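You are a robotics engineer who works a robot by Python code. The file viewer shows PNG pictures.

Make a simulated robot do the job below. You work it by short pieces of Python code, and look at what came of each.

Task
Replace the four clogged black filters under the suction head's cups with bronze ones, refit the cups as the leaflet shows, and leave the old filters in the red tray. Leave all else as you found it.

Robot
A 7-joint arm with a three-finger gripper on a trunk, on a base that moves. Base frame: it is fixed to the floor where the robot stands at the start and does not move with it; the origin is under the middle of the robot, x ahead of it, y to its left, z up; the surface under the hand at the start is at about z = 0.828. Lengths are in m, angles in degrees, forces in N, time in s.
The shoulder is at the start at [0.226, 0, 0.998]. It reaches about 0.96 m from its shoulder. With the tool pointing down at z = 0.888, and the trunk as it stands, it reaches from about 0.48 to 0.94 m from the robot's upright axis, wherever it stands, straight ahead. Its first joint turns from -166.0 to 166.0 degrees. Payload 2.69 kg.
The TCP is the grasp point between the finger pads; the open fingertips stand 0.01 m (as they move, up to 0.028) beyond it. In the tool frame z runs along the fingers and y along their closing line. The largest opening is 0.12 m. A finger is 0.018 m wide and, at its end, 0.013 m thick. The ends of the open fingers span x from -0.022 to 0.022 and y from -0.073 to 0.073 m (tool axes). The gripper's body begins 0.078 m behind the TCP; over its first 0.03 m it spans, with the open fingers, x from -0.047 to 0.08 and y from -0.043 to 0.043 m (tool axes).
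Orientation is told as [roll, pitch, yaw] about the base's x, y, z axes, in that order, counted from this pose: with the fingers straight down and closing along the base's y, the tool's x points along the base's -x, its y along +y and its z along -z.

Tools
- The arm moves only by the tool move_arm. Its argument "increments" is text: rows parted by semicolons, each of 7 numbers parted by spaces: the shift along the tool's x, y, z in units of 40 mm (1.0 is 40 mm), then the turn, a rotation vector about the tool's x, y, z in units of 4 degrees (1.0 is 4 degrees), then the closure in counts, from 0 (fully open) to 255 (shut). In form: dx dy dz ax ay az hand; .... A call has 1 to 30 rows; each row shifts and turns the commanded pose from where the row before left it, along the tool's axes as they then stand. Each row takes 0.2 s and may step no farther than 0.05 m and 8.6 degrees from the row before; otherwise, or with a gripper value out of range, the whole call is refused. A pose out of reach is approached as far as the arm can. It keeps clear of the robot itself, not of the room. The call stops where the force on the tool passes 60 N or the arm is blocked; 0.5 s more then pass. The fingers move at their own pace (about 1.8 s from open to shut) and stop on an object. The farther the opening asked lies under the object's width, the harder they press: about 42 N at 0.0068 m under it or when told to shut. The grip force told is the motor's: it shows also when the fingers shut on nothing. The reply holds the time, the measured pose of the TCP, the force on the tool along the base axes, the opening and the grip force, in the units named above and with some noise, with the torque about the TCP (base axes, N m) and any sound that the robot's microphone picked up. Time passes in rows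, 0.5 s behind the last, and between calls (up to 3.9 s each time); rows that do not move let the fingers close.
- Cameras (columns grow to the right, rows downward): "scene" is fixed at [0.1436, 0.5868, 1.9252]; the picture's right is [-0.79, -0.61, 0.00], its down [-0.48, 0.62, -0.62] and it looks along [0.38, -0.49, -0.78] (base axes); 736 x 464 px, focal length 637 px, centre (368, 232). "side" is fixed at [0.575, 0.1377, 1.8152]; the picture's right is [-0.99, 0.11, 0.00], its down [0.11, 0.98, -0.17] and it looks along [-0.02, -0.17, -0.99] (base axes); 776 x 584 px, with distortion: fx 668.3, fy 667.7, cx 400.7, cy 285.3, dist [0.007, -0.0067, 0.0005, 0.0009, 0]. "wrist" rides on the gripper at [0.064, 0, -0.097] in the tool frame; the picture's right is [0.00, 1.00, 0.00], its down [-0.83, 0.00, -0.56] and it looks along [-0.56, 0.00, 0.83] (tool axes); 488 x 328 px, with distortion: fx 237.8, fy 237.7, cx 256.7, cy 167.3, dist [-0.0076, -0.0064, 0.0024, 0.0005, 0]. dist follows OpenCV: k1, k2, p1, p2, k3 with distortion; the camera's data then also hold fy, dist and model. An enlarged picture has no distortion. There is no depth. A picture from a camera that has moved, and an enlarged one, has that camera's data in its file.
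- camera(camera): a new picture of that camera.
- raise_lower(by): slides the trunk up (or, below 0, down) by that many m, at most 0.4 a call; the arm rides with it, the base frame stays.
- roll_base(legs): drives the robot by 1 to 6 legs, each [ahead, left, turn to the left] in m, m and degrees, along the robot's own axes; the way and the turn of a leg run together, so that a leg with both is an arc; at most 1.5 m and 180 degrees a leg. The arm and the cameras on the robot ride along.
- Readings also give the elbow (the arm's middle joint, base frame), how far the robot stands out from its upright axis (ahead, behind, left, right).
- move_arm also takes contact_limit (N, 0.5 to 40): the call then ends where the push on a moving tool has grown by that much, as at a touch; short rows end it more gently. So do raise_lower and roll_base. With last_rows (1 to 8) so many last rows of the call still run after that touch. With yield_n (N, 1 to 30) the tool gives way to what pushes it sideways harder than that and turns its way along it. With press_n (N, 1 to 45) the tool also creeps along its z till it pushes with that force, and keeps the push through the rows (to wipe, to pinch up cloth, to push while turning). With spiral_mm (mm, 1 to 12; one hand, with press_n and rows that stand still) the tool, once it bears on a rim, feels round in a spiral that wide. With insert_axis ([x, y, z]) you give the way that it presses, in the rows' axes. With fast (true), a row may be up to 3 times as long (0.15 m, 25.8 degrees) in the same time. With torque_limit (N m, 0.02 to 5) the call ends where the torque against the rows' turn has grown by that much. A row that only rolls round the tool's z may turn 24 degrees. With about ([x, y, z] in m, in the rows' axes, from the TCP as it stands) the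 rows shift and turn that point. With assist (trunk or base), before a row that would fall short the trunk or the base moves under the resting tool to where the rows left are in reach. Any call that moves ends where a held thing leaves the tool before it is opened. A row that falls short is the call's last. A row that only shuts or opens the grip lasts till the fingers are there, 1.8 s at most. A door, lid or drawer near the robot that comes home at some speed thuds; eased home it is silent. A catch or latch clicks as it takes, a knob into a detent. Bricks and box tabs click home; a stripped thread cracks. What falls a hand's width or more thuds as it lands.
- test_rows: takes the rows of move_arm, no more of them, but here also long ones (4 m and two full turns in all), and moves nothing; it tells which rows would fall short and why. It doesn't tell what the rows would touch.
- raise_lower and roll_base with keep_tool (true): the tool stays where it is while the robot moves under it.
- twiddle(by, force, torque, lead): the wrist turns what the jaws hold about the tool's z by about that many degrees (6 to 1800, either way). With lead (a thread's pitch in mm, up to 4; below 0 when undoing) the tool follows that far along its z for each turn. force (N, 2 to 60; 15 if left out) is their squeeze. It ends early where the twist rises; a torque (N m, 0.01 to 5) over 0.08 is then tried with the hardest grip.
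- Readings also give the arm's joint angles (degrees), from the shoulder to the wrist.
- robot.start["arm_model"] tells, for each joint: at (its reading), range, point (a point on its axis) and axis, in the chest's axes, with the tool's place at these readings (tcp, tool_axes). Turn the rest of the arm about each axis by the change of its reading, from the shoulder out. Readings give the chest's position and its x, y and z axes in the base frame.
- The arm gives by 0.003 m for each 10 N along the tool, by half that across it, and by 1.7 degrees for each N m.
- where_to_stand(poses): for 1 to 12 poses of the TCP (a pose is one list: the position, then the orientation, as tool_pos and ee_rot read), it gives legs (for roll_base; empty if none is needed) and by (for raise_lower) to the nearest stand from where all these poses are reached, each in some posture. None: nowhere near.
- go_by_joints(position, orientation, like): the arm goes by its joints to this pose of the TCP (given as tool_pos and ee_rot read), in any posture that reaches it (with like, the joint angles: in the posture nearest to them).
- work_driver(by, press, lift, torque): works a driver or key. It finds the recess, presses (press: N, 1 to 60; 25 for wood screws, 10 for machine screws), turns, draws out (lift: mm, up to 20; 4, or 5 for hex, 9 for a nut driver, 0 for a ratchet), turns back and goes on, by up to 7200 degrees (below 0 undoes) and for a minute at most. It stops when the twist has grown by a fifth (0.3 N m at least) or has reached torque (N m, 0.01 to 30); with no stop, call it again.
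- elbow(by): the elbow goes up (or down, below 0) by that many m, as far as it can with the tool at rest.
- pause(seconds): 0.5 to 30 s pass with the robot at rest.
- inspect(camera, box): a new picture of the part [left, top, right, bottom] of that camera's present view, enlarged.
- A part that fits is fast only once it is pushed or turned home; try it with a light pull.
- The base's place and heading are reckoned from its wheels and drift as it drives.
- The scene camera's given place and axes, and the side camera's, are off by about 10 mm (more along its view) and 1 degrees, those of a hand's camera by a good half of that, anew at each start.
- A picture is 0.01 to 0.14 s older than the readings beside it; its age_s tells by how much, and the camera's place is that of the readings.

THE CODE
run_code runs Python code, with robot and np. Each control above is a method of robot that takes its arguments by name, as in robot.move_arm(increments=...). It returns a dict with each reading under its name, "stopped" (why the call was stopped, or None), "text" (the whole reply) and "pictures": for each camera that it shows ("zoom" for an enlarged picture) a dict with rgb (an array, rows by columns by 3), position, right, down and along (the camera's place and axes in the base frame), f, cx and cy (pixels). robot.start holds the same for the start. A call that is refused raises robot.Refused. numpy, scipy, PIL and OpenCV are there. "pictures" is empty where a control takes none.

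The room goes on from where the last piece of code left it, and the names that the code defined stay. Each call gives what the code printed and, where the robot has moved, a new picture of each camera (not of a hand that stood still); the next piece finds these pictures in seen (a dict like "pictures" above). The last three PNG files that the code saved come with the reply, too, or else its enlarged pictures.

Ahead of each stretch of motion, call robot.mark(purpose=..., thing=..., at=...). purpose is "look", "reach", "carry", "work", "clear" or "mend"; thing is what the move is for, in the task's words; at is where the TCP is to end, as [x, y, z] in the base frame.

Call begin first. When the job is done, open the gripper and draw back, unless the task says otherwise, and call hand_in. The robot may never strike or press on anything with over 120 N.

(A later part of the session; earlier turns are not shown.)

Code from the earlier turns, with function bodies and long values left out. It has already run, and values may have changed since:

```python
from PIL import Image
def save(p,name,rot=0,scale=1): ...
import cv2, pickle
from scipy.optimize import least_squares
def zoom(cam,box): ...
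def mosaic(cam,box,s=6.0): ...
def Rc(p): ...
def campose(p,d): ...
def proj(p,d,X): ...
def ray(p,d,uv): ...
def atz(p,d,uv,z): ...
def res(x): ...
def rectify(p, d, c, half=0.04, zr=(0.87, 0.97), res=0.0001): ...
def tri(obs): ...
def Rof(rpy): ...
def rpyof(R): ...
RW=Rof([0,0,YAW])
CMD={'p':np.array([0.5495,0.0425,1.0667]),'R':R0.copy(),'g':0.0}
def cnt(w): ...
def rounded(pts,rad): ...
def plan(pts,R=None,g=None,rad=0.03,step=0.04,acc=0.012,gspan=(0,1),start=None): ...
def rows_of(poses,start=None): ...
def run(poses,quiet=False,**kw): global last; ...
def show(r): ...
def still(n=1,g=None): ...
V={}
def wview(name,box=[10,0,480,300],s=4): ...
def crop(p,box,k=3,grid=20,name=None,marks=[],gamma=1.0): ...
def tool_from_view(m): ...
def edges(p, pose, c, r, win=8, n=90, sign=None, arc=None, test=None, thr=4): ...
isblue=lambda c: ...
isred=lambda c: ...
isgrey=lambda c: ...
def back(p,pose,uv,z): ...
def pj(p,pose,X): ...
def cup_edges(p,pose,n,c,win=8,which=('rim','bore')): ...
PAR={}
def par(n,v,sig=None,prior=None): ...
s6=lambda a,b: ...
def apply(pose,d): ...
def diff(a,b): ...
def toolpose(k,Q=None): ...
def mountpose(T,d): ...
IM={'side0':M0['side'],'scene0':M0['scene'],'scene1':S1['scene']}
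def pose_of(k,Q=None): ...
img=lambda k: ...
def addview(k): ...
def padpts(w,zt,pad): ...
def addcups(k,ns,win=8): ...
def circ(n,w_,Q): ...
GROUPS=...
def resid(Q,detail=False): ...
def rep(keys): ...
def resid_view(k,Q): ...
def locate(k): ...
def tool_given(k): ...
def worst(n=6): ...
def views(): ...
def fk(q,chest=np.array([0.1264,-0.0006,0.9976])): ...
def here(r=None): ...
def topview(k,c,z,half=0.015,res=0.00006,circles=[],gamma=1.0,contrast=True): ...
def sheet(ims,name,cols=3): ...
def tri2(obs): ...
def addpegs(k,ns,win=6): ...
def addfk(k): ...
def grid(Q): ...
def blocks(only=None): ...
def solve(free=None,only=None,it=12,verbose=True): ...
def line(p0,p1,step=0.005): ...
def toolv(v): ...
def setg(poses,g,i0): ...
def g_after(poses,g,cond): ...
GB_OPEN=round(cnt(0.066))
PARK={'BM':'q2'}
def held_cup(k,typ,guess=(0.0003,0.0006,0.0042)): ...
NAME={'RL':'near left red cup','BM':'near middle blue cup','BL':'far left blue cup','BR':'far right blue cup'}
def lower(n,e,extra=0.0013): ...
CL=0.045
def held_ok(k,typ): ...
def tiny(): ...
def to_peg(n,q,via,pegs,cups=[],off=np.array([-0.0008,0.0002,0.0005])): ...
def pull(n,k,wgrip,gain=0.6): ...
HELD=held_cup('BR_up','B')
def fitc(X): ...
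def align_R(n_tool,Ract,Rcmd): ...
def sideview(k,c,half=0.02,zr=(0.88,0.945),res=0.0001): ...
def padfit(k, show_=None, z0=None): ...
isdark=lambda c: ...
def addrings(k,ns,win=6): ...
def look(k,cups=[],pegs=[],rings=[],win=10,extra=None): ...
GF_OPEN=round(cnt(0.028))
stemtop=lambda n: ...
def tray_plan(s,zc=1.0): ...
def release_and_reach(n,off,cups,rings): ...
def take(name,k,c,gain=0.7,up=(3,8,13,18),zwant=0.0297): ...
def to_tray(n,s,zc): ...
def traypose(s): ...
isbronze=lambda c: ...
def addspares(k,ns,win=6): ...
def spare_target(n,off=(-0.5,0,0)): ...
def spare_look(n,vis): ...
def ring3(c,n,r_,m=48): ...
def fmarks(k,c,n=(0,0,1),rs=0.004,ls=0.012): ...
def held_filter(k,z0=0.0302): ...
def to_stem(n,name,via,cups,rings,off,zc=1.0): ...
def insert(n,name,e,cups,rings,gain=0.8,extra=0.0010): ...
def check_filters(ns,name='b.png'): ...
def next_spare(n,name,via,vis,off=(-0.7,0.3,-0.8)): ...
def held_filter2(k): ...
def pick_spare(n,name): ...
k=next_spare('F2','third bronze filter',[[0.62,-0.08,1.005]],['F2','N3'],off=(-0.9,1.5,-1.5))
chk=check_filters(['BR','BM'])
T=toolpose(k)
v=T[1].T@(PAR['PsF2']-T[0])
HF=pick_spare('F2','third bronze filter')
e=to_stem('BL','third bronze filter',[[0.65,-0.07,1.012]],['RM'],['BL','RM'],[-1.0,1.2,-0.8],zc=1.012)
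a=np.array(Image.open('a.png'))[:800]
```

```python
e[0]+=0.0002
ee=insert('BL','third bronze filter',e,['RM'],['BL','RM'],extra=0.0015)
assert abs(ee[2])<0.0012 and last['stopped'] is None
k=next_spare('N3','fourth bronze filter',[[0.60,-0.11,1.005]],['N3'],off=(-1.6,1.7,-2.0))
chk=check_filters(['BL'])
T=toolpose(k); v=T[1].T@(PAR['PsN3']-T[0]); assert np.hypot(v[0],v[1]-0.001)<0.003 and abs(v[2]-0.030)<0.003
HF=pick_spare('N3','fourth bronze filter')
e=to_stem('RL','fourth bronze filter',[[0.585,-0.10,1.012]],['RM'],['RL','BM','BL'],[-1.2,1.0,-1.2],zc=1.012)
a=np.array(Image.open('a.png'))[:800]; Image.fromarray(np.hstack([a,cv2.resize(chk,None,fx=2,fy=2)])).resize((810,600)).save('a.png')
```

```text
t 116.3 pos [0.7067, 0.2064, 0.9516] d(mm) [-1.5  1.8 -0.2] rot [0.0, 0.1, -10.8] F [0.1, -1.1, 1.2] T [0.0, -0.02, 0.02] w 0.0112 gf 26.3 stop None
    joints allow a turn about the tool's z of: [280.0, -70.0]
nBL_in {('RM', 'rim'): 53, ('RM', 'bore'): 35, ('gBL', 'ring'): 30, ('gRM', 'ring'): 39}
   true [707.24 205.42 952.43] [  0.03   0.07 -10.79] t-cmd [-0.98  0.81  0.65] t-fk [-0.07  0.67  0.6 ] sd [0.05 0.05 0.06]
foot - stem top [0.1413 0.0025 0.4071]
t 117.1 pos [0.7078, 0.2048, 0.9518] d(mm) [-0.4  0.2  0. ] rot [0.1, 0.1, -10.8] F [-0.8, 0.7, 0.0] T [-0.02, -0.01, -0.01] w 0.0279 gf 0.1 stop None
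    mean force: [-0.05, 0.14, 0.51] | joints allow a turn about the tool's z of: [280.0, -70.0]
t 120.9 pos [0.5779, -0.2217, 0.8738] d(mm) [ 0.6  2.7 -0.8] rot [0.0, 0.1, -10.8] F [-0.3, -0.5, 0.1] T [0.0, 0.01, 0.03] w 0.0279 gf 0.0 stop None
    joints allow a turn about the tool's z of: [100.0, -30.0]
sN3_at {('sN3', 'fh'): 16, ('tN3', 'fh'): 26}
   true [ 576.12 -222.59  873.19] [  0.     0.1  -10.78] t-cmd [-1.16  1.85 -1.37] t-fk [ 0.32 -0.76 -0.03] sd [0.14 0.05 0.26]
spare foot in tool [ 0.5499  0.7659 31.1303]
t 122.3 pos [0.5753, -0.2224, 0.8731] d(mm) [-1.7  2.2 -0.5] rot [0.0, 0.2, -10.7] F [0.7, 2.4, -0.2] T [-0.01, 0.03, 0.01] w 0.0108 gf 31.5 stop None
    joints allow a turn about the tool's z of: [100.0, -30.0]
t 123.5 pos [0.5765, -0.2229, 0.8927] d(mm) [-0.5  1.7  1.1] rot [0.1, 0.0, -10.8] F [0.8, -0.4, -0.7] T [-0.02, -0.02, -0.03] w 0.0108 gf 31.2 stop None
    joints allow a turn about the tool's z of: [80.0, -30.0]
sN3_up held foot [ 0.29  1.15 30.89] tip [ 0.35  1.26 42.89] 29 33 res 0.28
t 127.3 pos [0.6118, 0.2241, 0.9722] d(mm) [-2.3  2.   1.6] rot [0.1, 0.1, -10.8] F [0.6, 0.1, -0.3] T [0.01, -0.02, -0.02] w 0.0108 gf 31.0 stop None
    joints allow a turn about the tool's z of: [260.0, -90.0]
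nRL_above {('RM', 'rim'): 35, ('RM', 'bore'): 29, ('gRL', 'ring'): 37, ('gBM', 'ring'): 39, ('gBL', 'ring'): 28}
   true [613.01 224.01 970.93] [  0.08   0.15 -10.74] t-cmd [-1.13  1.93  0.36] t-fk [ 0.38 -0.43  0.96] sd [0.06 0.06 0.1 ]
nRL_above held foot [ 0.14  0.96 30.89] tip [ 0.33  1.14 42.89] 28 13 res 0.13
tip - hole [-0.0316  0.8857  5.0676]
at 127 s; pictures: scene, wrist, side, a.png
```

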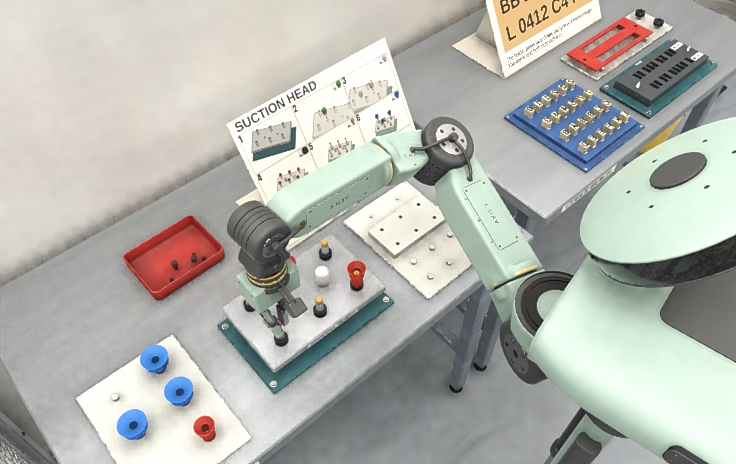

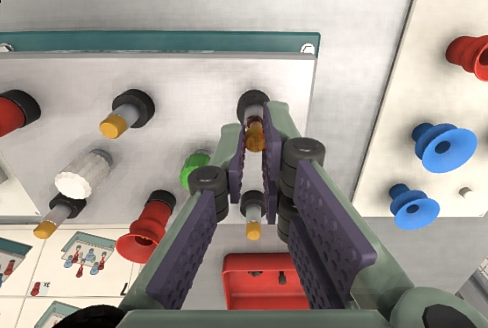

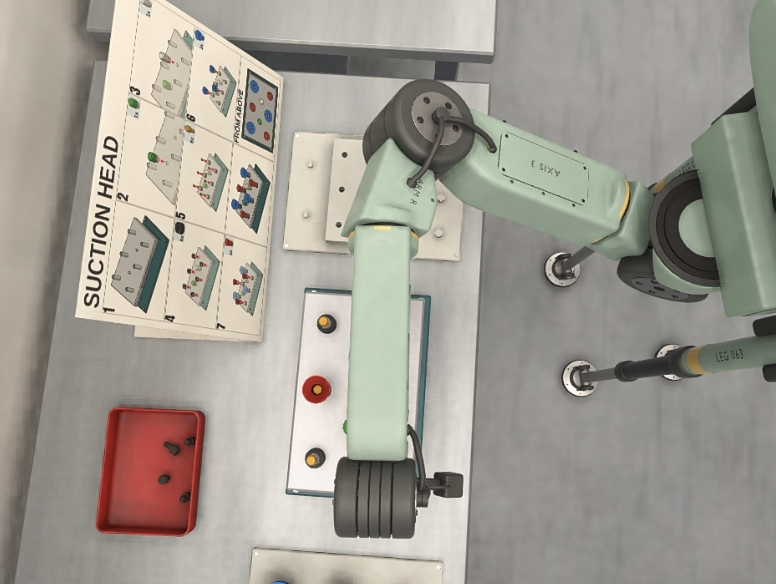

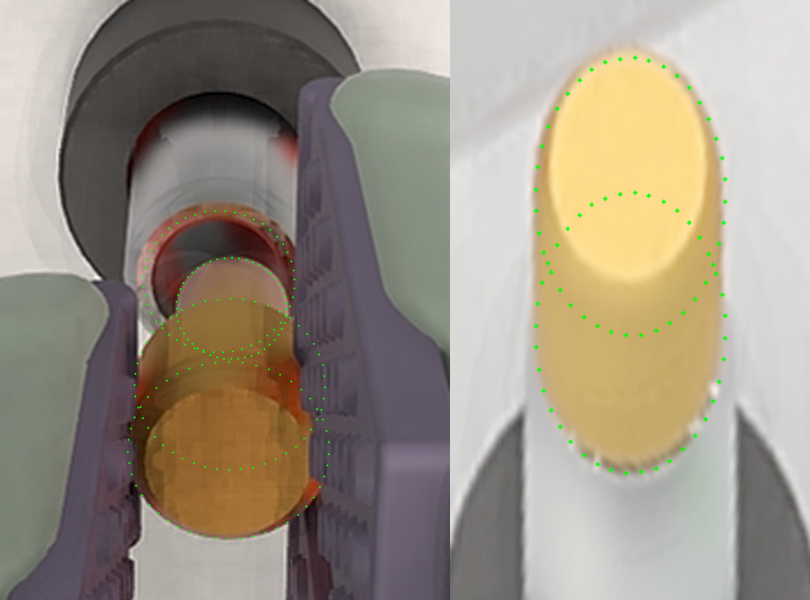

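```python
e[0]+=0.0002
ee=insert('RL','fourth bronze filter',e,['RM'],['RL','BM','BL'],extra=0.0015)
IM['sc6']=mosaic('scene',[105,335,235,460])
par('PBq1',PAR['Pq1']+[0,0,CL]); GROUPS[[g[0] for g in GROUPS].index('Bq2')].append('Bq1')
addcups('sc6',['Bq1','Bq2','Bq5','Rq3'],8)
for kk in ['nRL_above','nRL_in','fRL_at']: addcups(kk,['Bq1','Bq2'],6)
for kk in ['nBL_above','fBL_up']: addcups(kk,['Bq1'],6)
solve(); FKOFF=PAR['fkoff']; worst(4); rep(['PBq1','PBq2','PBq5','PRq3','Pq1','Pq2','Pq5','Pq3','mount','PBL','PBM','PBR','PRL'])
```

```text
t 129.0 pos [0.6133, 0.2238, 0.9539] d(mm) [-0.7  2.4  1.9] rot [0.2, 0.2, -10.8] F [-1.9, 2.7, 3.2] T [0.1, 0.05, 0.04] w 0.0108 gf 31.6 stop None
    joints allow a turn about the tool's z of: [260.0, -90.0]
nRL_in {('RM', 'rim'): 31, ('RM', 'bore'): 22, ('gRL', 'ring'): 31, ('gBM', 'ring'): 39, ('gBL', 'ring'): 30}
   true [613.04 222.87 953.89] [  0.15   0.19 -10.69] t-cmd [-0.96  1.49  1.89] t-fk [ 0.53 -0.41  0.72] sd [0.05 0.05 0.1 ]
foot - stem top [ 0.0575 -0.2329  0.0302]
cost 487.3 n 12518 step 0.013
[(4.46, ('side0', 'RR', 'rim', 'rob')), (3.14, ('side0', 'BM', 'bore', 'rob')), (2.37, ('sF2_at', 'tN3', 'fh', 'rob')), (2.14, ('side0', 'tN1', 'fh', 'rob'))]
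PBq1 [779.24 385.98 871.74] [] sd [0.29 0.17 0.7 ]
PBq2 [696.64 401.02 871.79] [] sd [0.28 0.17 0.7 ]
PBq5 [713.18 490.38 871.68] [] sd [0.32 0.19 0.74]
PRq3 [613.61 418.49 871.73] [] sd [0.3  0.18 0.74]
Pq1 [779.24 385.94 826.84] [] sd [0.3  0.18 0.71]
Pq2 [695.83 402.01 826.88] [] sd [0.29 0.18 0.71]
Pq5 [712.87 490.36 826.89] [] sd [0.3  0.2  0.72]
Pq3 [612.41 418.07 826.92] [] sd [0.28 0.18 0.71]
mount [-0.19  1.37  0.19] [ 0.11  0.8  -0.19] sd [0.08 0.34 0.64]
PBL [707.12 206.3  947.95] [] sd [0.27 0.14 0.69]
PBM [595.91 136.07 947.93] [] sd [0.26 0.15 0.7 ]
PBR [673.17  29.6  947.74] [] sd [0.27 0.15 0.7 ]
PRL [612.91 224.42 948.01] [] sd [0.26 0.15 0.7 ]
at 129 s; pictures: scene, wrist, side, a.png
```

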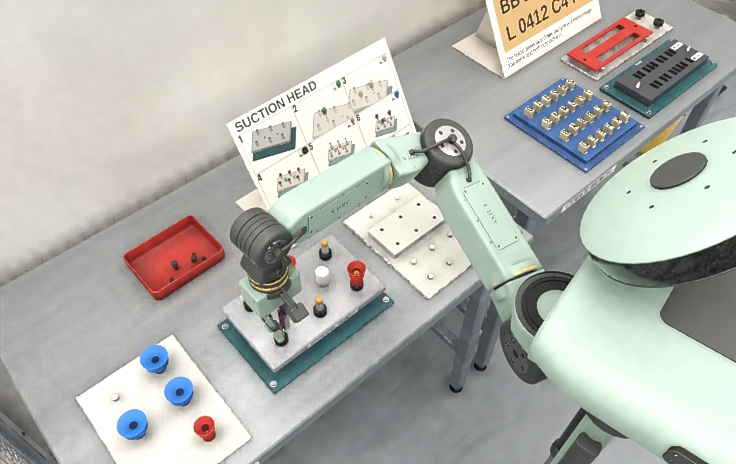

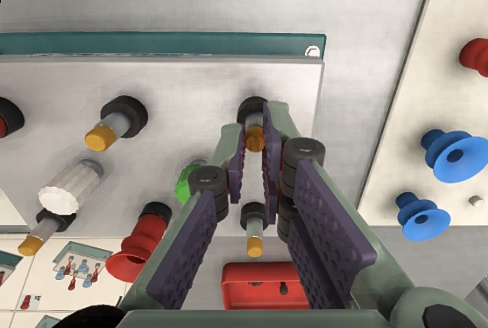

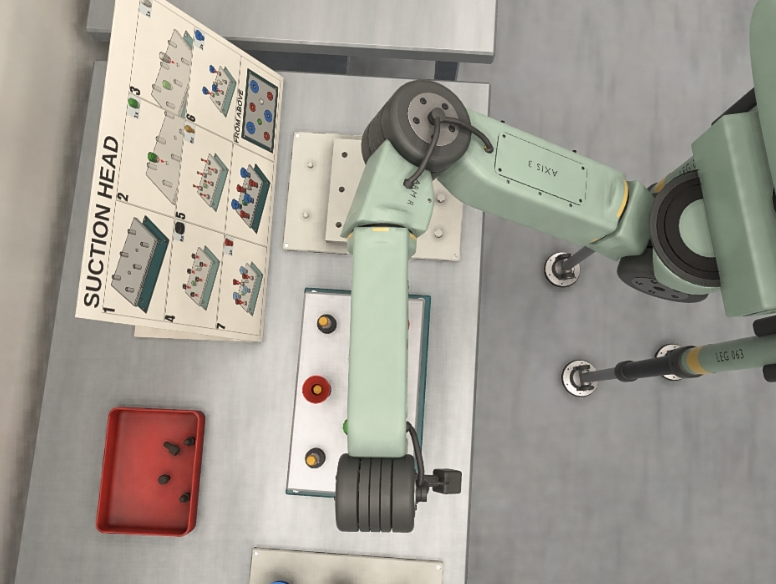

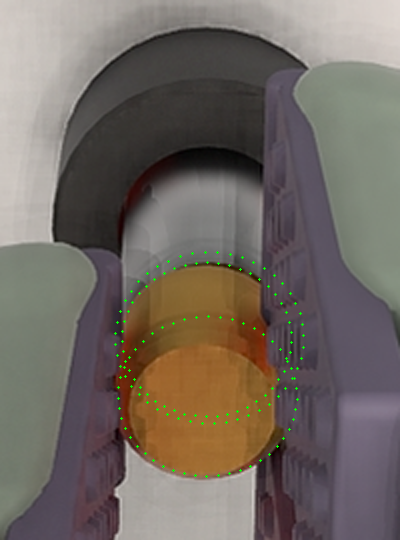

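```python
robot.mark(purpose='clear',thing='fitted bronze filter',at=list(map(float,CMD['p'])))
r=run(still(1,GF_OPEN))
def reach_parked(n,via,off,cups,pegs,gopen):
    c='%s%s'%(n[0],PARK[n]); tgt=PAR['P'+c]+[0,0,0.004]-toolv([0.2,0.6,0])-np.array(off)/1000; p0=CMD['p'].copy()
    robot.mark(purpose='reach',thing='parked '+NAME[n],at=list(map(float,tgt)))
    poses=plan([[p0[0],p0[1],1.012]]+via+[[tgt[0],tgt[1],0.95],tgt],R=RW,rad=[0.025]+[0.05]*len(via)+[0.04])
    r=run(g_after(poses,gopen,lambda p:p[2]>0.985)); assert r['stopped'] is None
    k=c+'_at'; T=look(k,cups=[c]+cups,pegs=pegs); v=T[1].T@(PAR['P'+c]-T[0]); print('cup in tool',v*1000); return k,v
k,v=reach_parked('BR',[[0.73,0.335,1.005]],[-0.8,1.2,0.5],[],['q4'],GB_OPEN)
# seat of the four filters, triangulated between a fixed and the hand's camera
chk=check_filters(['BR','BM','BL','RL'])
def filt_pose(n,ks):
    c=stemtop(n)+[0,0,0.0091]; E={}
    for kk in ks: E[kk]=edges(img(kk),pose_of(kk),c,0.0063,win=5,n=90,arc=(0,85),test=lambda a,b:isbronze(a) and not isbronze(b),thr=4)
    def f(x): return np.concatenate([np.linalg.norm(back(img(kk),pose_of(kk),E[kk],x[2])-x,axis=1)-0.0063 for kk in ks if len(E[kk])])/0.0001
    s=least_squares(f,c,x_scale=0.001,loss='soft_l1'); print(n,'head offset mm',np.round((s.x-c)*1000,2),[len(E[kk]) for kk in ks])
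IM['sdF']=mosaic('side',[295,305,410,480])
for n in ['BR','BM','BL','RL']:
    try: filt_pose(n,['scF','sdF']+(['nRL_above','nRL_in'] if n!='RL' else []))
    except Exception as ex: print(n,ex)
Image.fromarray(chk).save('a.png')
```

```text
t 130.0 pos [0.6133, 0.2238, 0.9539] d(mm) [-0.7  2.4  1.9] rot [0.1, 0.1, -10.8] F [0.6, 0.4, 0.1] T [-0.02, -0.01, 0.01] w 0.0279 gf 0.4 stop None
    mean force: [-0.62, 0.25, 0.0] | joints allow a turn about the tool's z of: [260.0, -90.0]
t 132.9 pos [0.7793, 0.3839, 0.8744] d(mm) [-0.8 -0.3 -0.8] rot [0.1, 0.1, -10.8] F [0.3, -0.4, 0.1] T [-0.01, 0.0, -0.02] w 0.0657 gf 0.1 stop None
    joints allow a turn about the tool's z of: [290.0, -60.0]
Bq1_at q4 27; Bq1_at q4 27; Bq1_at {('Bq1', 'rim'): 50, ('q4', 'peg'): 27}
   true [779.13 384.23 874.61] [  0.08   0.12 -10.78] t-cmd [-0.99  0.08 -0.62] t-fk [ 0.1  -0.42  0.76] sd [0.06 0.02 0.06]
cup in tool [0.2113 1.7341 2.878 ]
BR head offset mm [0.52 0.06 0.43] [0, 14, 42, 40]
BM head offset mm [ 0.42 -0.08 -0.19] [43, 0, 43, 43]
BL head offset mm [-0.08  0.09  0.57] [43, 0, 43, 43]
RL head offset mm [ 0.19 -0.3  -0.12] [43, 18]
at 133 s; pictures: scene, wrist, side, a.png
```

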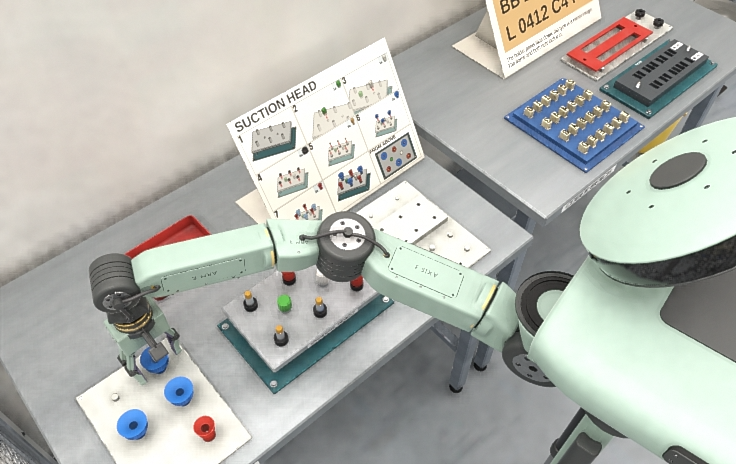

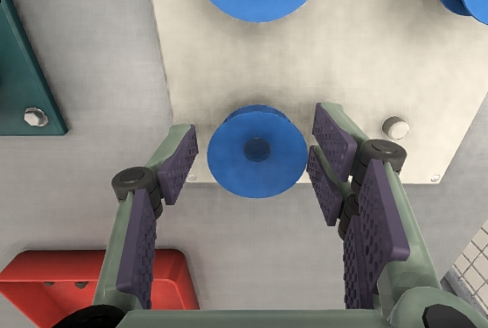

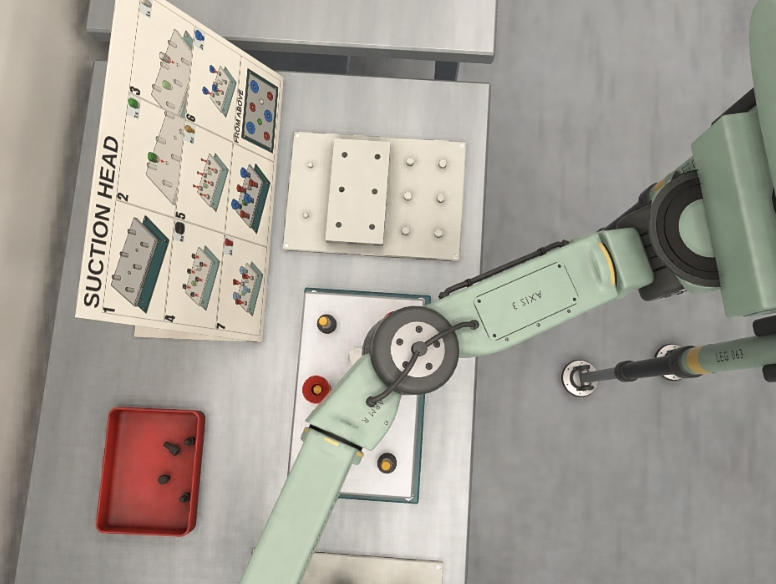

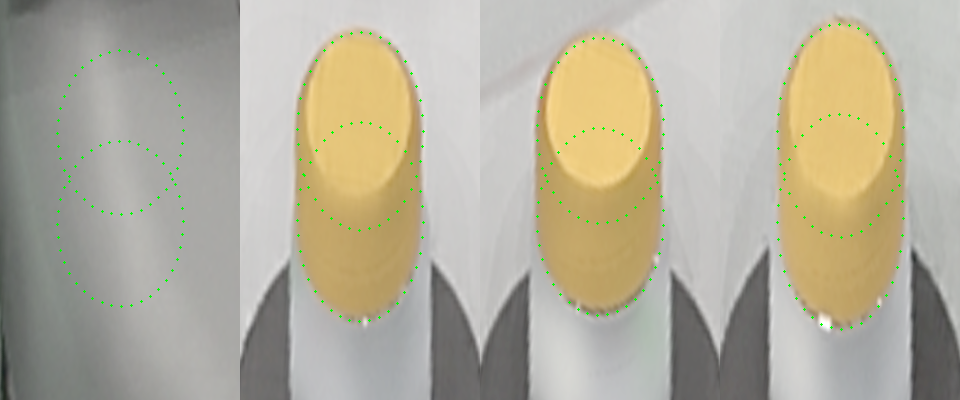

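```python
def cupgeo(h):
    n_=(h[1]-h[0]); n_/=np.linalg.norm(n_); return h[0],h[0]+n_*CL,n_
def pick_parked(n,k):
    c=n[0]+PARK[n]; T=toolpose(k); d=(PAR['P'+c]-toolv([0.2,0.6,0])-T[0])*0.7; d[2]=0
    if np.linalg.norm(d)<0.0004: d*=0
    p0=CMD['p']+d; g=round(cnt(0.039 if n[0]=='B' else 0.025))
    robot.mark(purpose='reach',thing='parked '+NAME[n],at=list(map(float,p0)))
    r=run([(p0,RW,g)]*2); assert r['grasp_force']>15 or r['width']<0.0505
    robot.mark(purpose='carry',thing=NAME[n]+' back to its stem',at=list(map(float,PAR['P'+n]+[0,0,0.004])))
    r=run([(p0+[0,0,z/1000],RW,g) for z in (3,8,13,18)],contact_limit=15); assert r['stopped'] is None
    k=c+'_up'; wview(k); addview(k); addfk(k); h=held_cup(k,n[0],guess=(0.0002,0.0006,0.0032)); save(V[k],'b.png',0,0.3); return h
def cup_to_stem(n,via,cups,rings,off):
    rim,bot,n_=cupgeo(HELD); tgt=stemtop(n)+[0,0,0.010+0.005]-RW@bot-np.array(off)/1000; p0=CMD['p'].copy()
    r=run(plan([[p0[0],p0[1],0.965]]+via+[[tgt[0],tgt[1],1.025],tgt],rad=[0.04]+[0.06]*len(via)+[0.028],acc=0.009,step=0.036))
    assert r['stopped'] is None
    k='c'+n+'_above'; T=look(k,cups=cups,rings=rings); h=held_cup(k,n[0],guess=tuple(rim)); rim,bot,n_=cupgeo(h)
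    print('axis',T[1]@n_,'bottom - stem top',(T[0]+T[1]@bot-stemtop(n))*1000,'rim',(T[0]+T[1]@rim-stemtop(n))*1000); save(V[k],'a.png',0,0.5)
    return k,h
HELD=pick_parked('BR','Bq1_at')
assert np.hypot(*(HELD[1]-HELD[0])[:2])<0.002
k,h=cup_to_stem('BR',[[0.755,0.30,1.025]],['RM'],['BR','RM'],[-1.0,0.8,0.0])
```

```text
t 134.0 pos [0.7803, 0.3854, 0.8756] d(mm) [0.  0.5 0.4] rot [0.1, 0.0, -10.8] F [0.8, -0.7, 2.1] T [-0.04, 0.01, 0.0] w 0.0478 gf 41.4 stop None
    joints allow a turn about the tool's z of: [290.0, -60.0]
t 135.2 pos [0.7806, 0.3861, 0.8933] d(mm) [0.3 1.2 0.1] rot [0.1, 0.1, -10.8] F [0.5, 0.9, 0.2] T [0.01, -0.04, -0.01] w 0.0478 gf 40.7 stop None
    joints allow a turn about the tool's z of: [290.0, -60.0]
Bq1_up held rim [1.08 0.53 4.14] bottom [ 0.88  0.53 50.14] 61 47 rms 0.44
t 139.1 pos [0.6731, 0.0298, 0.9864] d(mm) [-1.8  1.7 -0.5] rot [0.0, 0.1, -10.8] F [-0.7, 0.1, 0.3] T [0.0, -0.02, 0.02] w 0.0475 gf 39.9 stop None
    joints allow a turn about the tool's z of: [290.0, -60.0]
cBR_above {('RM', 'rim'): 49, ('RM', 'bore'): 33, ('gBR', 'ring'): 39, ('gRM', 'ring'): 39}
   true [673.54  28.5  986.26] [  0.04   0.09 -10.76] t-cmd [-1.4   0.38 -0.62] t-fk [-0.77 -0.4  -0.3 ] sd [0.07 0.08 0.06]
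cBR_above held rim [1.36 0.59 3.35] bottom [ 0.46 -0.7  49.33] 57 60 rms 0.34
axis [ 0.0125 -0.0303 -0.9995] bottom - stem top [-0.2865 -1.6292 15.1906] rim [-0.8499 -0.2644 60.1663]
at 139 s; pictures: scene, wrist, side, b.png, a.png
```

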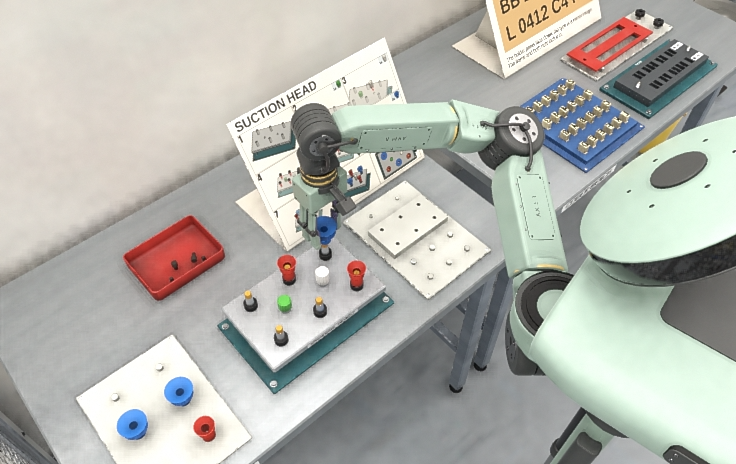

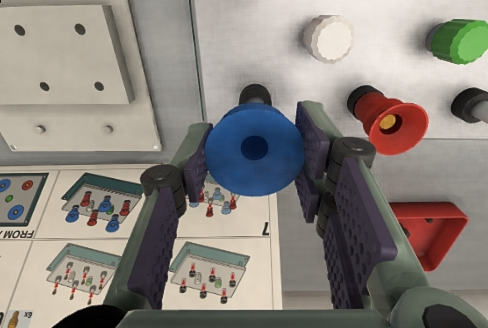

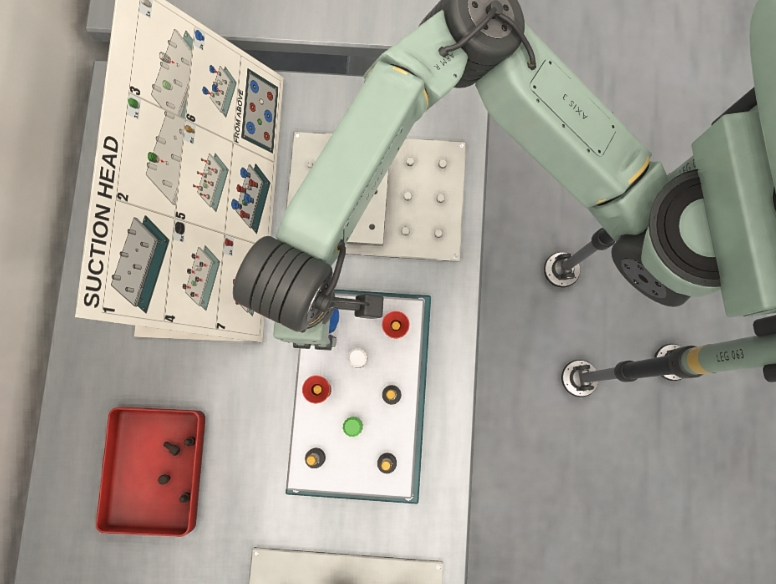

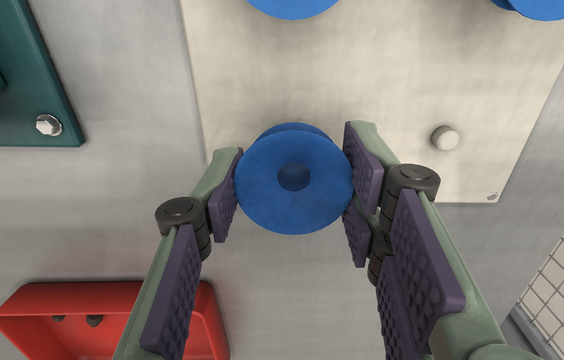

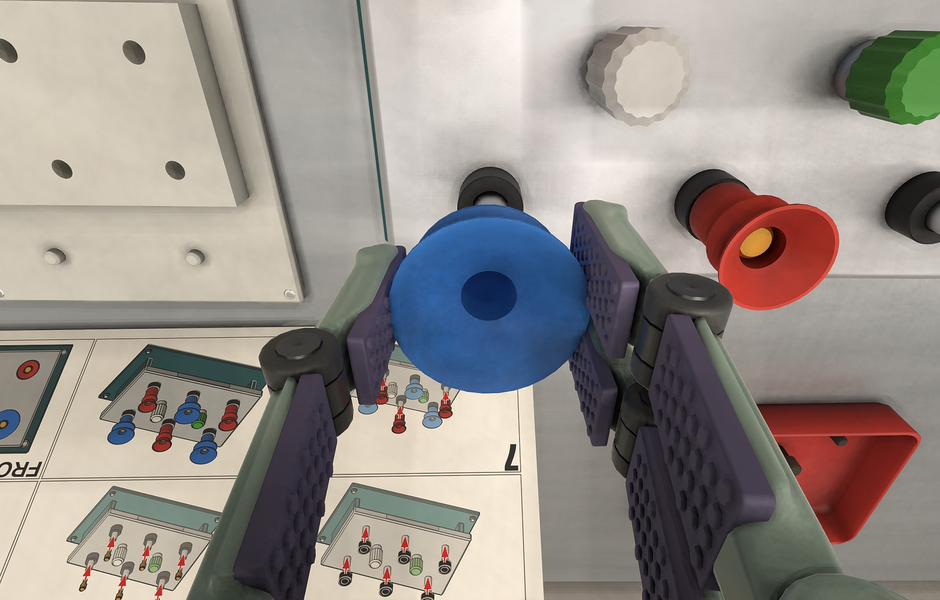

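```python
IM['sdF']=mosaic('side',[295,375,410,480]); IM['scF']=mosaic('scene',[235,270,345,355])
def filt_pose(n,ks):
    c=stemtop(n)+[0,0,0.0091]; E={}
    for kk in ks: E[kk]=edges(img(kk),pose_of(kk),c,0.0063,win=4,n=90,arc=(0,88 if img(kk)['cam']!='side' else 100),test=lambda a,b:a[0]/max(a[2],1)>1.5 and a[0]/max(a[2],1)>1.3*b[0]/max(b[2],1),thr=4)
    def f(x): return np.concatenate([np.linalg.norm(back(img(kk),pose_of(kk),E[kk],x[2])-x,axis=1)-0.0063 for kk in ks if len(E[kk])])/0.0001
    s=least_squares(f,c,x_scale=0.001,loss='soft_l1'); print(n,'head offset mm',np.round((s.x-c)*1000,2),[len(E[kk]) for kk in ks])
for n in ['BM','BL','RL']: filt_pose(n,['scF','sdF'])
def cup_over(n,k,h,cups,rings,gain=0.85,zend=0.002):
    T=toolpose(k); rim,bot,n_=cupgeo(h); a=T[1]@n_
    Q=align_R(n_,T[1],None) if np.hypot(a[0],a[1])>0.007 else np.eye(3)
    e=T[0]+T[1]@bot-stemtop(n); comp=T[1]@bot-Q@T[1]@bot
    p0=CMD['p'].copy(); Rn=Q@CMD['R']; d=np.array([-e[0]*gain,-e[1]*gain,0])+comp
    p1=p0+d+[0,0,-0.003]; p2=p0+d+[0,0,-(e[2]-zend)]
    robot.mark(purpose='work',thing='push the '+NAME[n]+' onto its stem',at=list(map(float,p0+d+[0,0,-e[2]-0.020])))
    poses=[(p1,Rn,CMD['g'])]+[(q,Rn,g) for q,_,g in line(p1,p2,0.004)]
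    r=run(poses,contact_limit=6)
    k='c'+n+'_over'; T=look(k,cups=cups,rings=rings); h=held_cup(k,n[0],guess=tuple(rim)); rim,bot,n_=cupgeo(h)
    e=T[0]+T[1]@bot-stemtop(n); print('axis',T[1]@n_,'bottom - stem top',e*1000,'rim',(T[0]+T[1]@rim-stemtop(n))*1000)
    return k,h,e
k,h,e=cup_over('BR',k,h,['RM'],['BR','RM'])
z=zoom('scene',[295,215,355,275]); save(z,'a.png')
```

```text
BM head offset mm [ 0.6  -0.28 -0.68] [44, 17]
BL head offset mm [ 0.04 -0.05  0.17] [44, 17]
RL head offset mm [ 0.21 -0.32  0.  ] [44, 27]
t 140.3 pos [0.6776, 0.029, 0.9739] d(mm) [1.8 1.  0.2] rot [1.5, 0.9, -10.9] F [0.8, -0.3, -0.1] T [-0.03, -0.02, 0.0] w 0.0475 gf 39.8 stop None
    joints allow a turn about the tool's z of: [290.0, -60.0]
cBR_over {('RM', 'rim'): 55, ('RM', 'bore'): 33, ('gBR', 'ring'): 38, ('gRM', 'ring'): 21}
   true [676.02  28.67 973.09] [  1.43   0.92 -10.76] t-cmd [ 0.24  0.64 -0.58] t-fk [-0.7  -0.23 -0.08] sd [0.06 0.07 0.06]
cBR_over held rim [1.35 0.59 3.35] bottom [ 0.48 -0.7  49.32] 57 60 rms 0.33
axis [ 0.0023 -0.0037 -1.    ] bottom - stem top [ 1.7086 -0.1677  2.0369] rim [ 1.6037 -0.0006 47.0365]
at 140 s; pictures: scene, wrist, side, a.png
```

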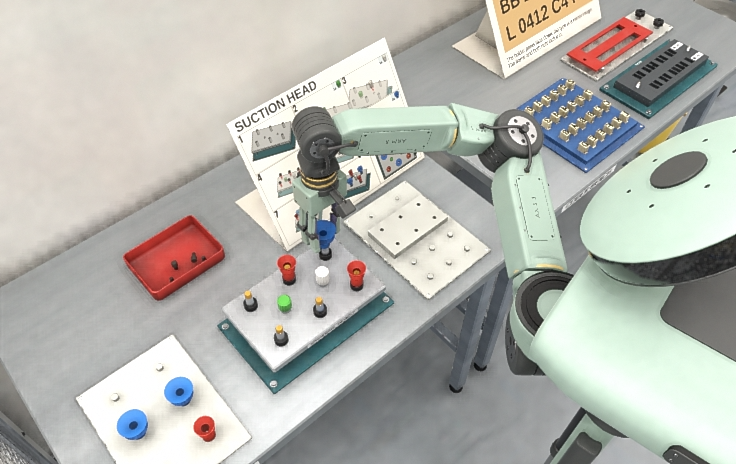

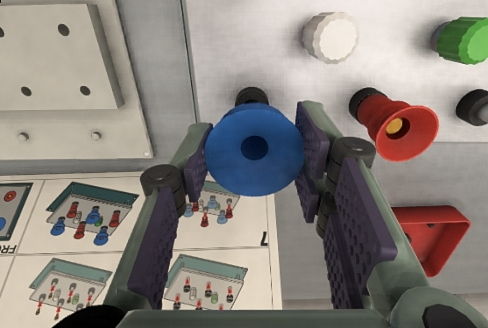

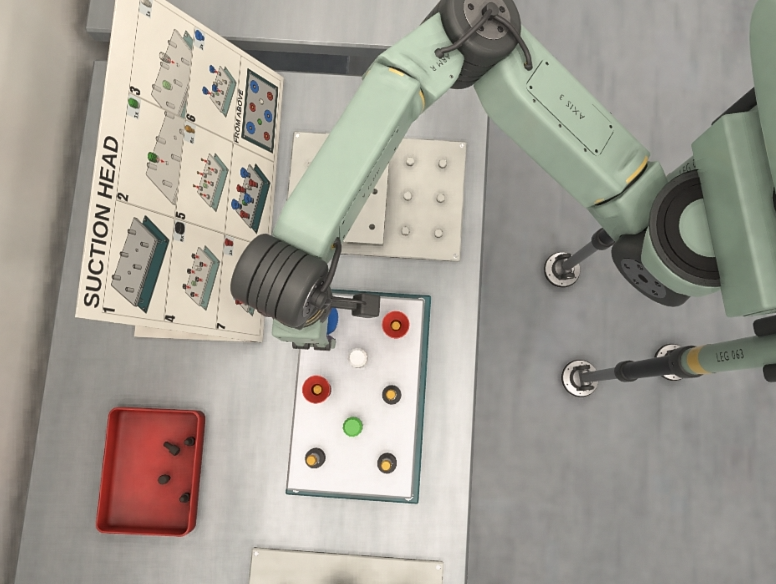

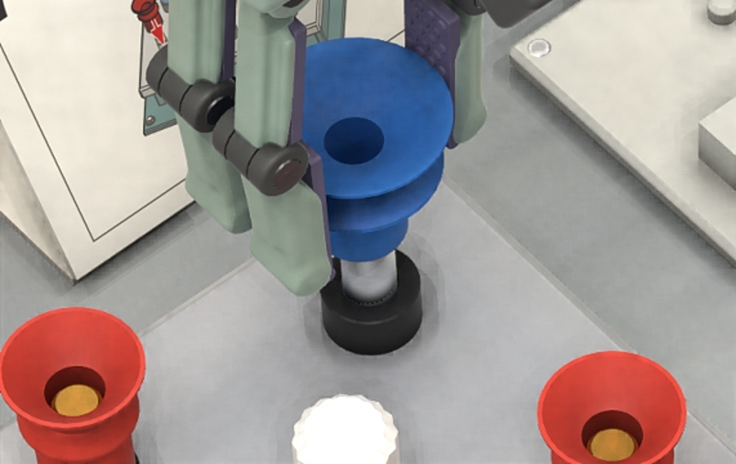

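```python
def cup_state(n,k,h,cups,rings):
    T=look(k,cups=cups,rings=rings); h=held_cup(k,n[0],guess=tuple(h[0])); rim,bot,n_=cupgeo(h)
    e=T[0]+T[1]@bot-stemtop(n); print('axis',T[1]@n_,'bottom - stem top',e*1000,'rim - home',(T[0]+T[1]@rim-PAR['P'+n])*1000); return h,e
p0=CMD['p'].copy(); p1=p0+[-0.0011,0.0001,-0.001]; p2=p1+[0,0,-0.019]
r=run(line(p0,p1)+line(p1,p2,0.003),contact_limit=8)
print(r['text'].split('\n')[-3:])
h,e=cup_state('BR','cBR_on',h,['RM'],['BR','RM']); tiny()
```

```text
t 142.3 pos [0.6758, 0.0288, 0.9532] d(mm) [ 1.1  0.7 -0.5] rot [1.5, 0.9, -10.9] F [0.0, 0.8, -1.0] T [0.04, 0.0, 0.01] w 0.0475 gf 39.3 stop None
    joints allow a turn about the tool's z of: [290.0, -60.0]
['stands out: [0.727, 0.306, 0.306, 0.321]', 'chest position: [0.1267, -0.0003, 0.9988]', 'chest axes: [[1.0, 0.0, -0.0001], [0.0, 1.0, 0.0], [0.0001, 0.0, 1.0]]']
cBR_on {('RM', 'rim'): 55, ('RM', 'bore'): 35, ('gBR', 'ring'): 30, ('gRM', 'ring'): 21}
   true [674.47  28.5  953.47] [  1.43   0.87 -10.78] t-cmd [-0.22  0.36 -0.2 ] t-fk [-0.58 -0.17  0.04] sd [0.05 0.06 0.07]
cBR_on held rim [1.35 0.6  3.38] bottom [ 0.41 -0.69 49.35] 55 49 rms 0.33
axis [ 0.0046 -0.0038 -1.    ] bottom - stem top [  0.2611  -0.3472 -17.6159] rim - home [ 0.0542 -0.1748  2.3833]
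at 142 s; pictures: scene, wrist, side, x.png
```

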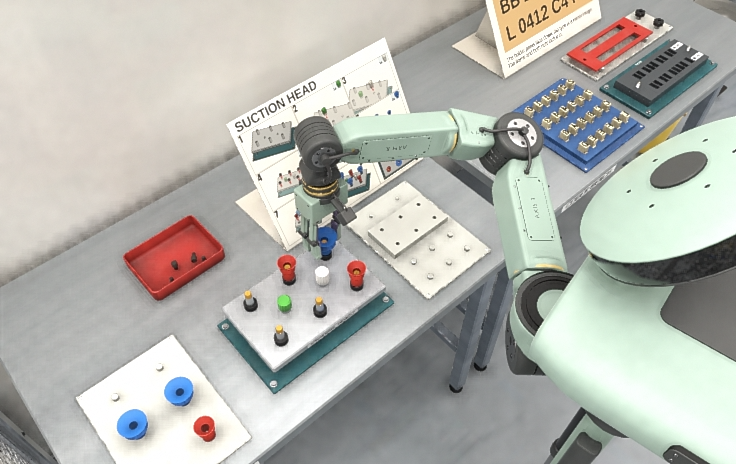

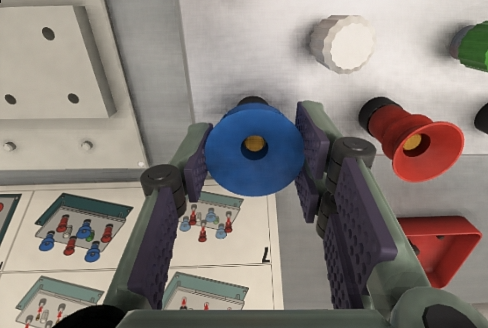

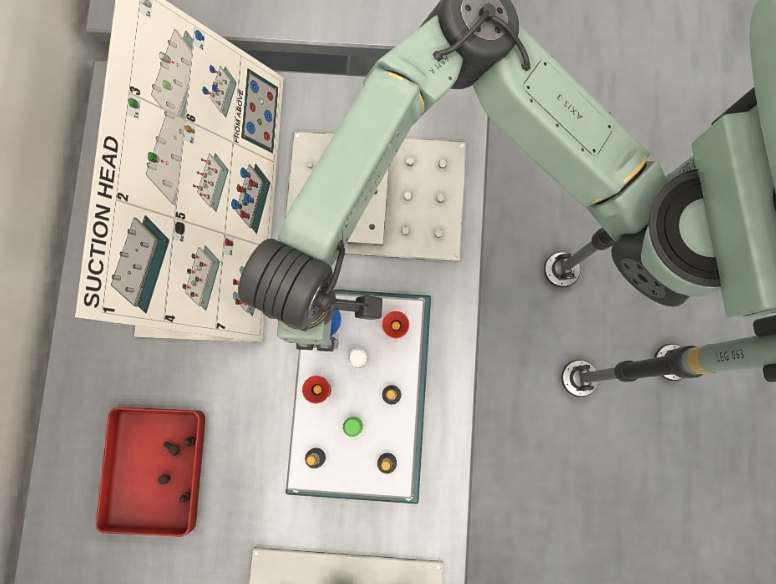

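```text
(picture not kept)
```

```python
p0=CMD['p'].copy(); p2=p0+[0,0,-0.008]
r=run(line(p0,p2,0.002),contact_limit=20)
h,e=cup_state('BR','cBR_home',h,['RM'],['BR','RM']); tiny()
```

```text
t 143.4 pos [0.6752, 0.0296, 0.9511] d(mm) [0.5 1.5 5.4] rot [1.7, 0.8, -10.8] F [1.3, 0.1, 11.3] T [0.07, 0.08, 0.05] w 0.0475 gf 39.5 stop None
    joints allow a turn about the tool's z of: [290.0, -60.0] | heard: snap
cBR_home {('RM', 'rim'): 55, ('RM', 'bore'): 35, ('gBR', 'ring'): 27, ('gRM', 'ring'): 23}
   true [674.38  28.72 951.01] [  1.65   0.82 -10.75] t-cmd [-0.31  0.59  5.34] t-fk [-0.57 -0.41  0.14] sd [0.05 0.05 0.07]
cBR_home held rim [1.33 0.61 3.38] bottom [ 0.54 -0.74 49.35] 58 60 rms 0.32
axis [ 0.0027 -0.001  -1.    ] bottom - stem top [  0.1141   0.0264 -20.0768] rim - home [-0.0082  0.0698 -0.0769]
at 143 s; pictures: scene, wrist, side, x.png
```

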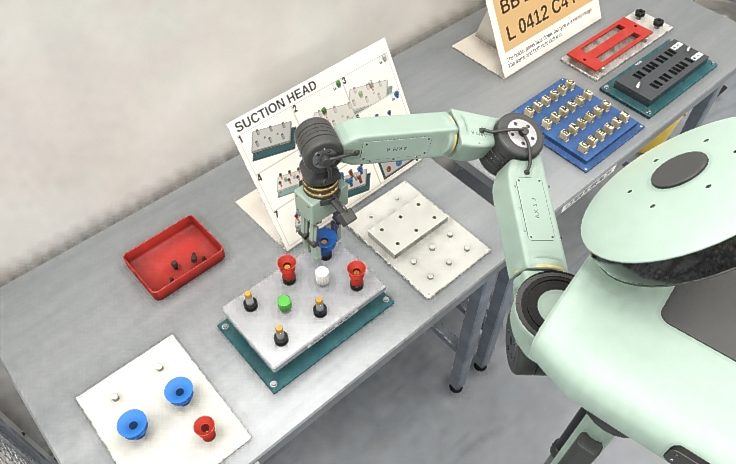

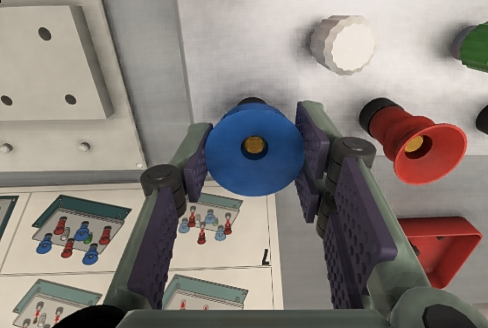

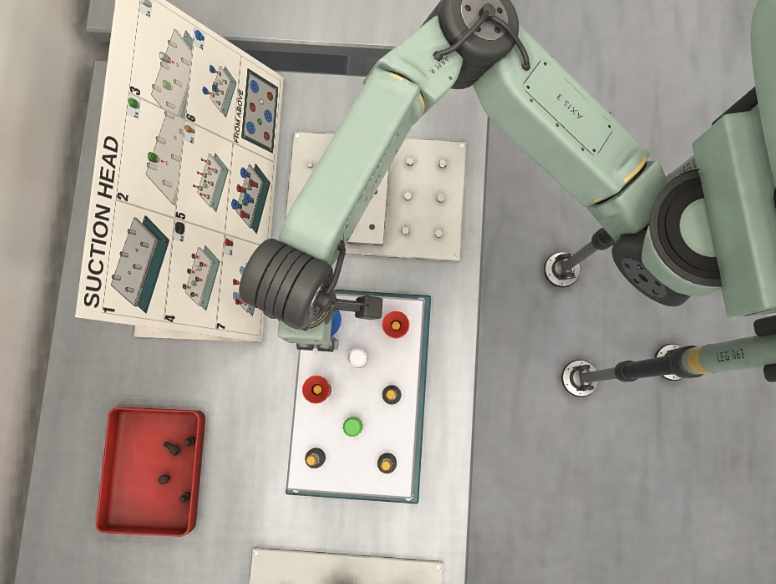

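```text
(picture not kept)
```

```python
def tug_release(n,k,gopen,dz=0.0016):
    T=toolpose(k); up=(T[0]-CMD['p'])[2]+dz; p0=CMD['p'].copy()
    robot.mark(purpose='work',thing='try the '+NAME[n]+' with a light pull',at=list(map(float,p0+[0,0,up])))
    r=run(line(p0,p0+[0,0,up],0.004)); f=r['ft_force'][2]
    assert 'pop' not in r['text']
    robot.mark(purpose='clear',thing='refitted '+NAME[n],at=list(map(float,CMD['p'])))
    r=run(still(1,gopen)); return f
f=tug_release('BR','cBR_home',GB_OPEN); print('pull',f)
k,v=reach_parked('BL',[[0.71,0.40,1.012]],[-0.9,0.5,-0.2],['Bq2'],['q4'],GB_OPEN)
def rim_now(n,k):
    c=PAR['P'+n]; e=cup_edges(img(k),pose_of(k),n,c,win=8); rr,dd,rb=PAR['cup'+n[0]]
    return e
def cups_now(ns,ks):
    for n in ns:
        c=PAR['P'+n]; rr,dd,rb=PAR['cup'+n[0]]; E={kk:rim_now(n,kk) for kk in ks}
        def f(x):
            o=[]
            for kk in ks:
                for w_,cc,r_ in (('rim',x,rr),('bore',x-[0,0,dd],rb)):
                    if len(E[kk][w_])>8: o.append((np.linalg.norm(back(img(kk),pose_of(kk),E[kk][w_],cc[2])-cc,axis=1)-r_)/0.0001)
            return np.concatenate(o)
        s=least_squares(f,c,x_scale=0.001,loss='soft_l1'); print(n,'rim - start mm',np.round((s.x-c)*1000,2),[(len(E[kk]['rim']),len(E[kk]['bore'])) for kk in ks])
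IM['scF']=mosaic('scene',[300,222,350,270]); IM['sdF']=mosaic('side',[295,295,350,345]); cups_now(['BR'],['scF','sdF']); tiny()
```

```text
t 144.0 pos [0.6753, 0.0297, 0.9511] d(mm) [ 0.6  1.6 -1.5] rot [1.6, 0.9, -10.8] F [-0.5, 0.0, -4.0] T [0.1, -0.06, 0.04] w 0.0475 gf 39.8 stop None
    joints allow a turn about the tool's z of: [290.0, -60.0]
t 145.2 pos [0.6753, 0.0297, 0.9512] d(mm) [ 0.6  1.6 -1.4] rot [1.6, 0.9, -10.8] F [0.0, 0.6, 0.1] T [0.0, -0.01, -0.03] w 0.0662 gf 0.5 stop None
    mean force: [-0.47, -0.16, -0.06] | joints allow a turn about the tool's z of: [290.0, -60.0]
pull -4.0
t 149.2 pos [0.7127, 0.4904, 0.8752] d(mm) [-1.5  1.1 -0.7] rot [0.0, 0.2, -10.9] F [-0.2, -1.3, -0.7] T [0.0, -0.02, -0.01] w 0.0662 gf 0.1 stop None
    joints allow a turn about the tool's z of: [280.0, -60.0]
Bq5_at q4 27; Bq5_at q4 27; Bq5_at {('Bq5', 'rim'): 55, ('Bq2', 'rim'): 44, ('Bq2', 'bore'): 20, ('q4', 'peg'): 27}
   true [713.57 491.04 875.1 ] [ -0.     0.18 -10.88] t-cmd [-0.59  1.79 -0.78] t-fk [-0.6  -0.1  -0.19] sd [0.04 0.02 0.04]
cup in tool [ 0.252  -0.7237  3.4239]
BR rim - start mm [ 0.01  0.02 -0.02] [(51, 33), (53, 47)]
at 149 s; pictures: scene, wrist, side, x.png
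```

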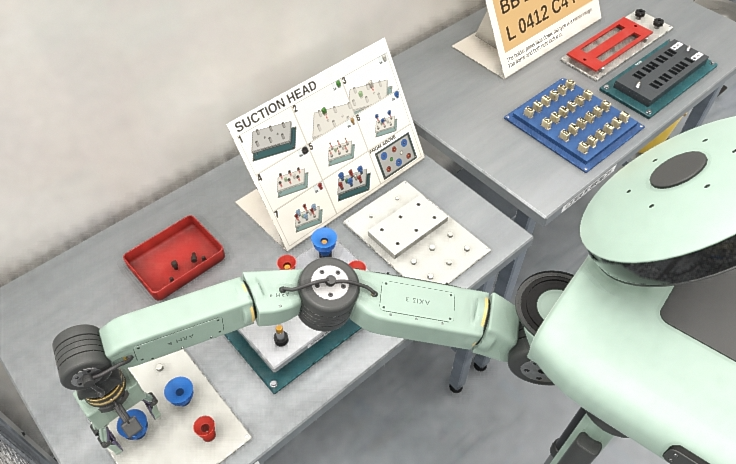

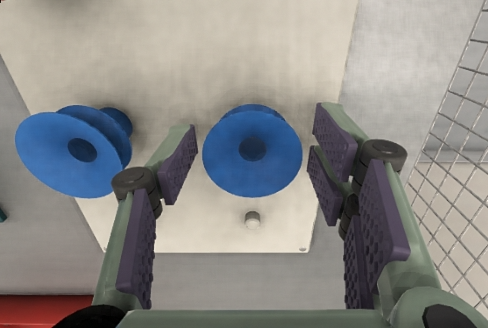

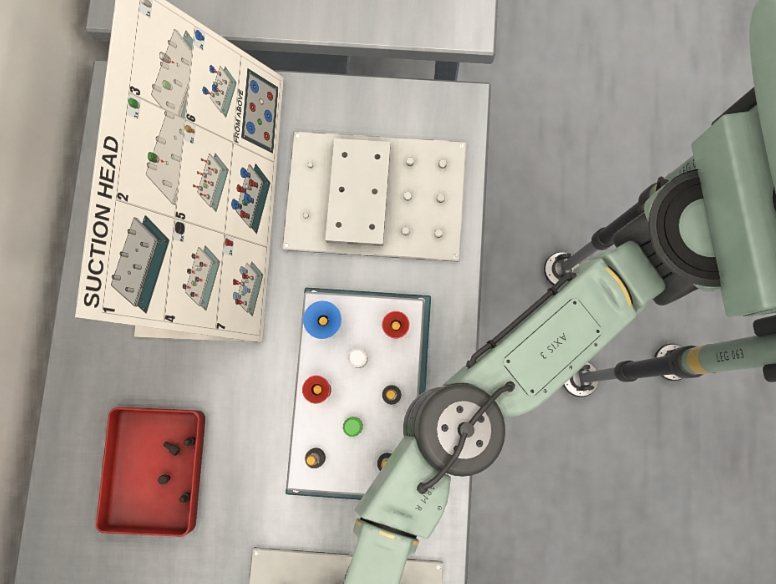

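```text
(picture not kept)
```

```python
HELD=pick_parked('BL','Bq5_at')
assert np.hypot(*(HELD[1]-HELD[0])[:2])<0.003
k,h=cup_to_stem('BL',[[0.711,0.37,1.025]],['RM'],['BL','RM'],[-0.9,0.8,-0.3]); tiny()
import os; os.remove('b.png')
```

```text
t 150.6 pos [0.7139, 0.4901, 0.8757] d(mm) [-0.   1.8 -0.2] rot [0.1, 0.2, -10.9] F [0.2, -0.2, 0.2] T [0.04, -0.02, 0.04] w 0.0475 gf 41.1 stop None
    joints allow a turn about the tool's z of: [280.0, -60.0]
t 151.9 pos [0.7135, 0.488, 0.8946] d(mm) [-0.4 -0.3  0.7] rot [0.1, 0.2, -10.9] F [0.4, 0.0, -0.1] T [0.0, 0.02, -0.01] w 0.0475 gf 40.2 stop None
    joints allow a turn about the tool's z of: [280.0, -60.0]
Bq5_up held rim [0.8  0.57 4.38] bottom [ 0.63  0.55 50.37] 61 49 rms 0.39
t 155.1 pos [0.707, 0.2056, 0.9903] d(mm) [-1.5  0.8  2.7] rot [0.1, 0.2, -10.9] F [-0.1, 0.2, -0.3] T [0.0, -0.01, 0.01] w 0.0475 gf 40.8 stop None
    joints allow a turn about the tool's z of: [280.0, -70.0]
cBL_above {('RM', 'rim'): 55, ('RM', 'bore'): 33, ('gBL', 'ring'): 39, ('gRM', 'ring'): 39}
   true [707.75 205.46 989.62] [  0.11   0.21 -10.89] t-cmd [-0.79  0.62  2.  ] t-fk [-0.44  0.08 -0.49] sd [0.07 0.08 0.06]
cBL_above held rim [0.77 0.57 4.34] bottom [ 0.66  0.54 50.34] 61 60 rms 0.32
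axis [-0.0009  0.0016 -1.    ] bottom - stem top [-0.0746 -0.0593 17.3346] rim [-0.032  -0.1296 62.3345]
at 155 s; pictures: scene, wrist, side, a.png, x.png
```

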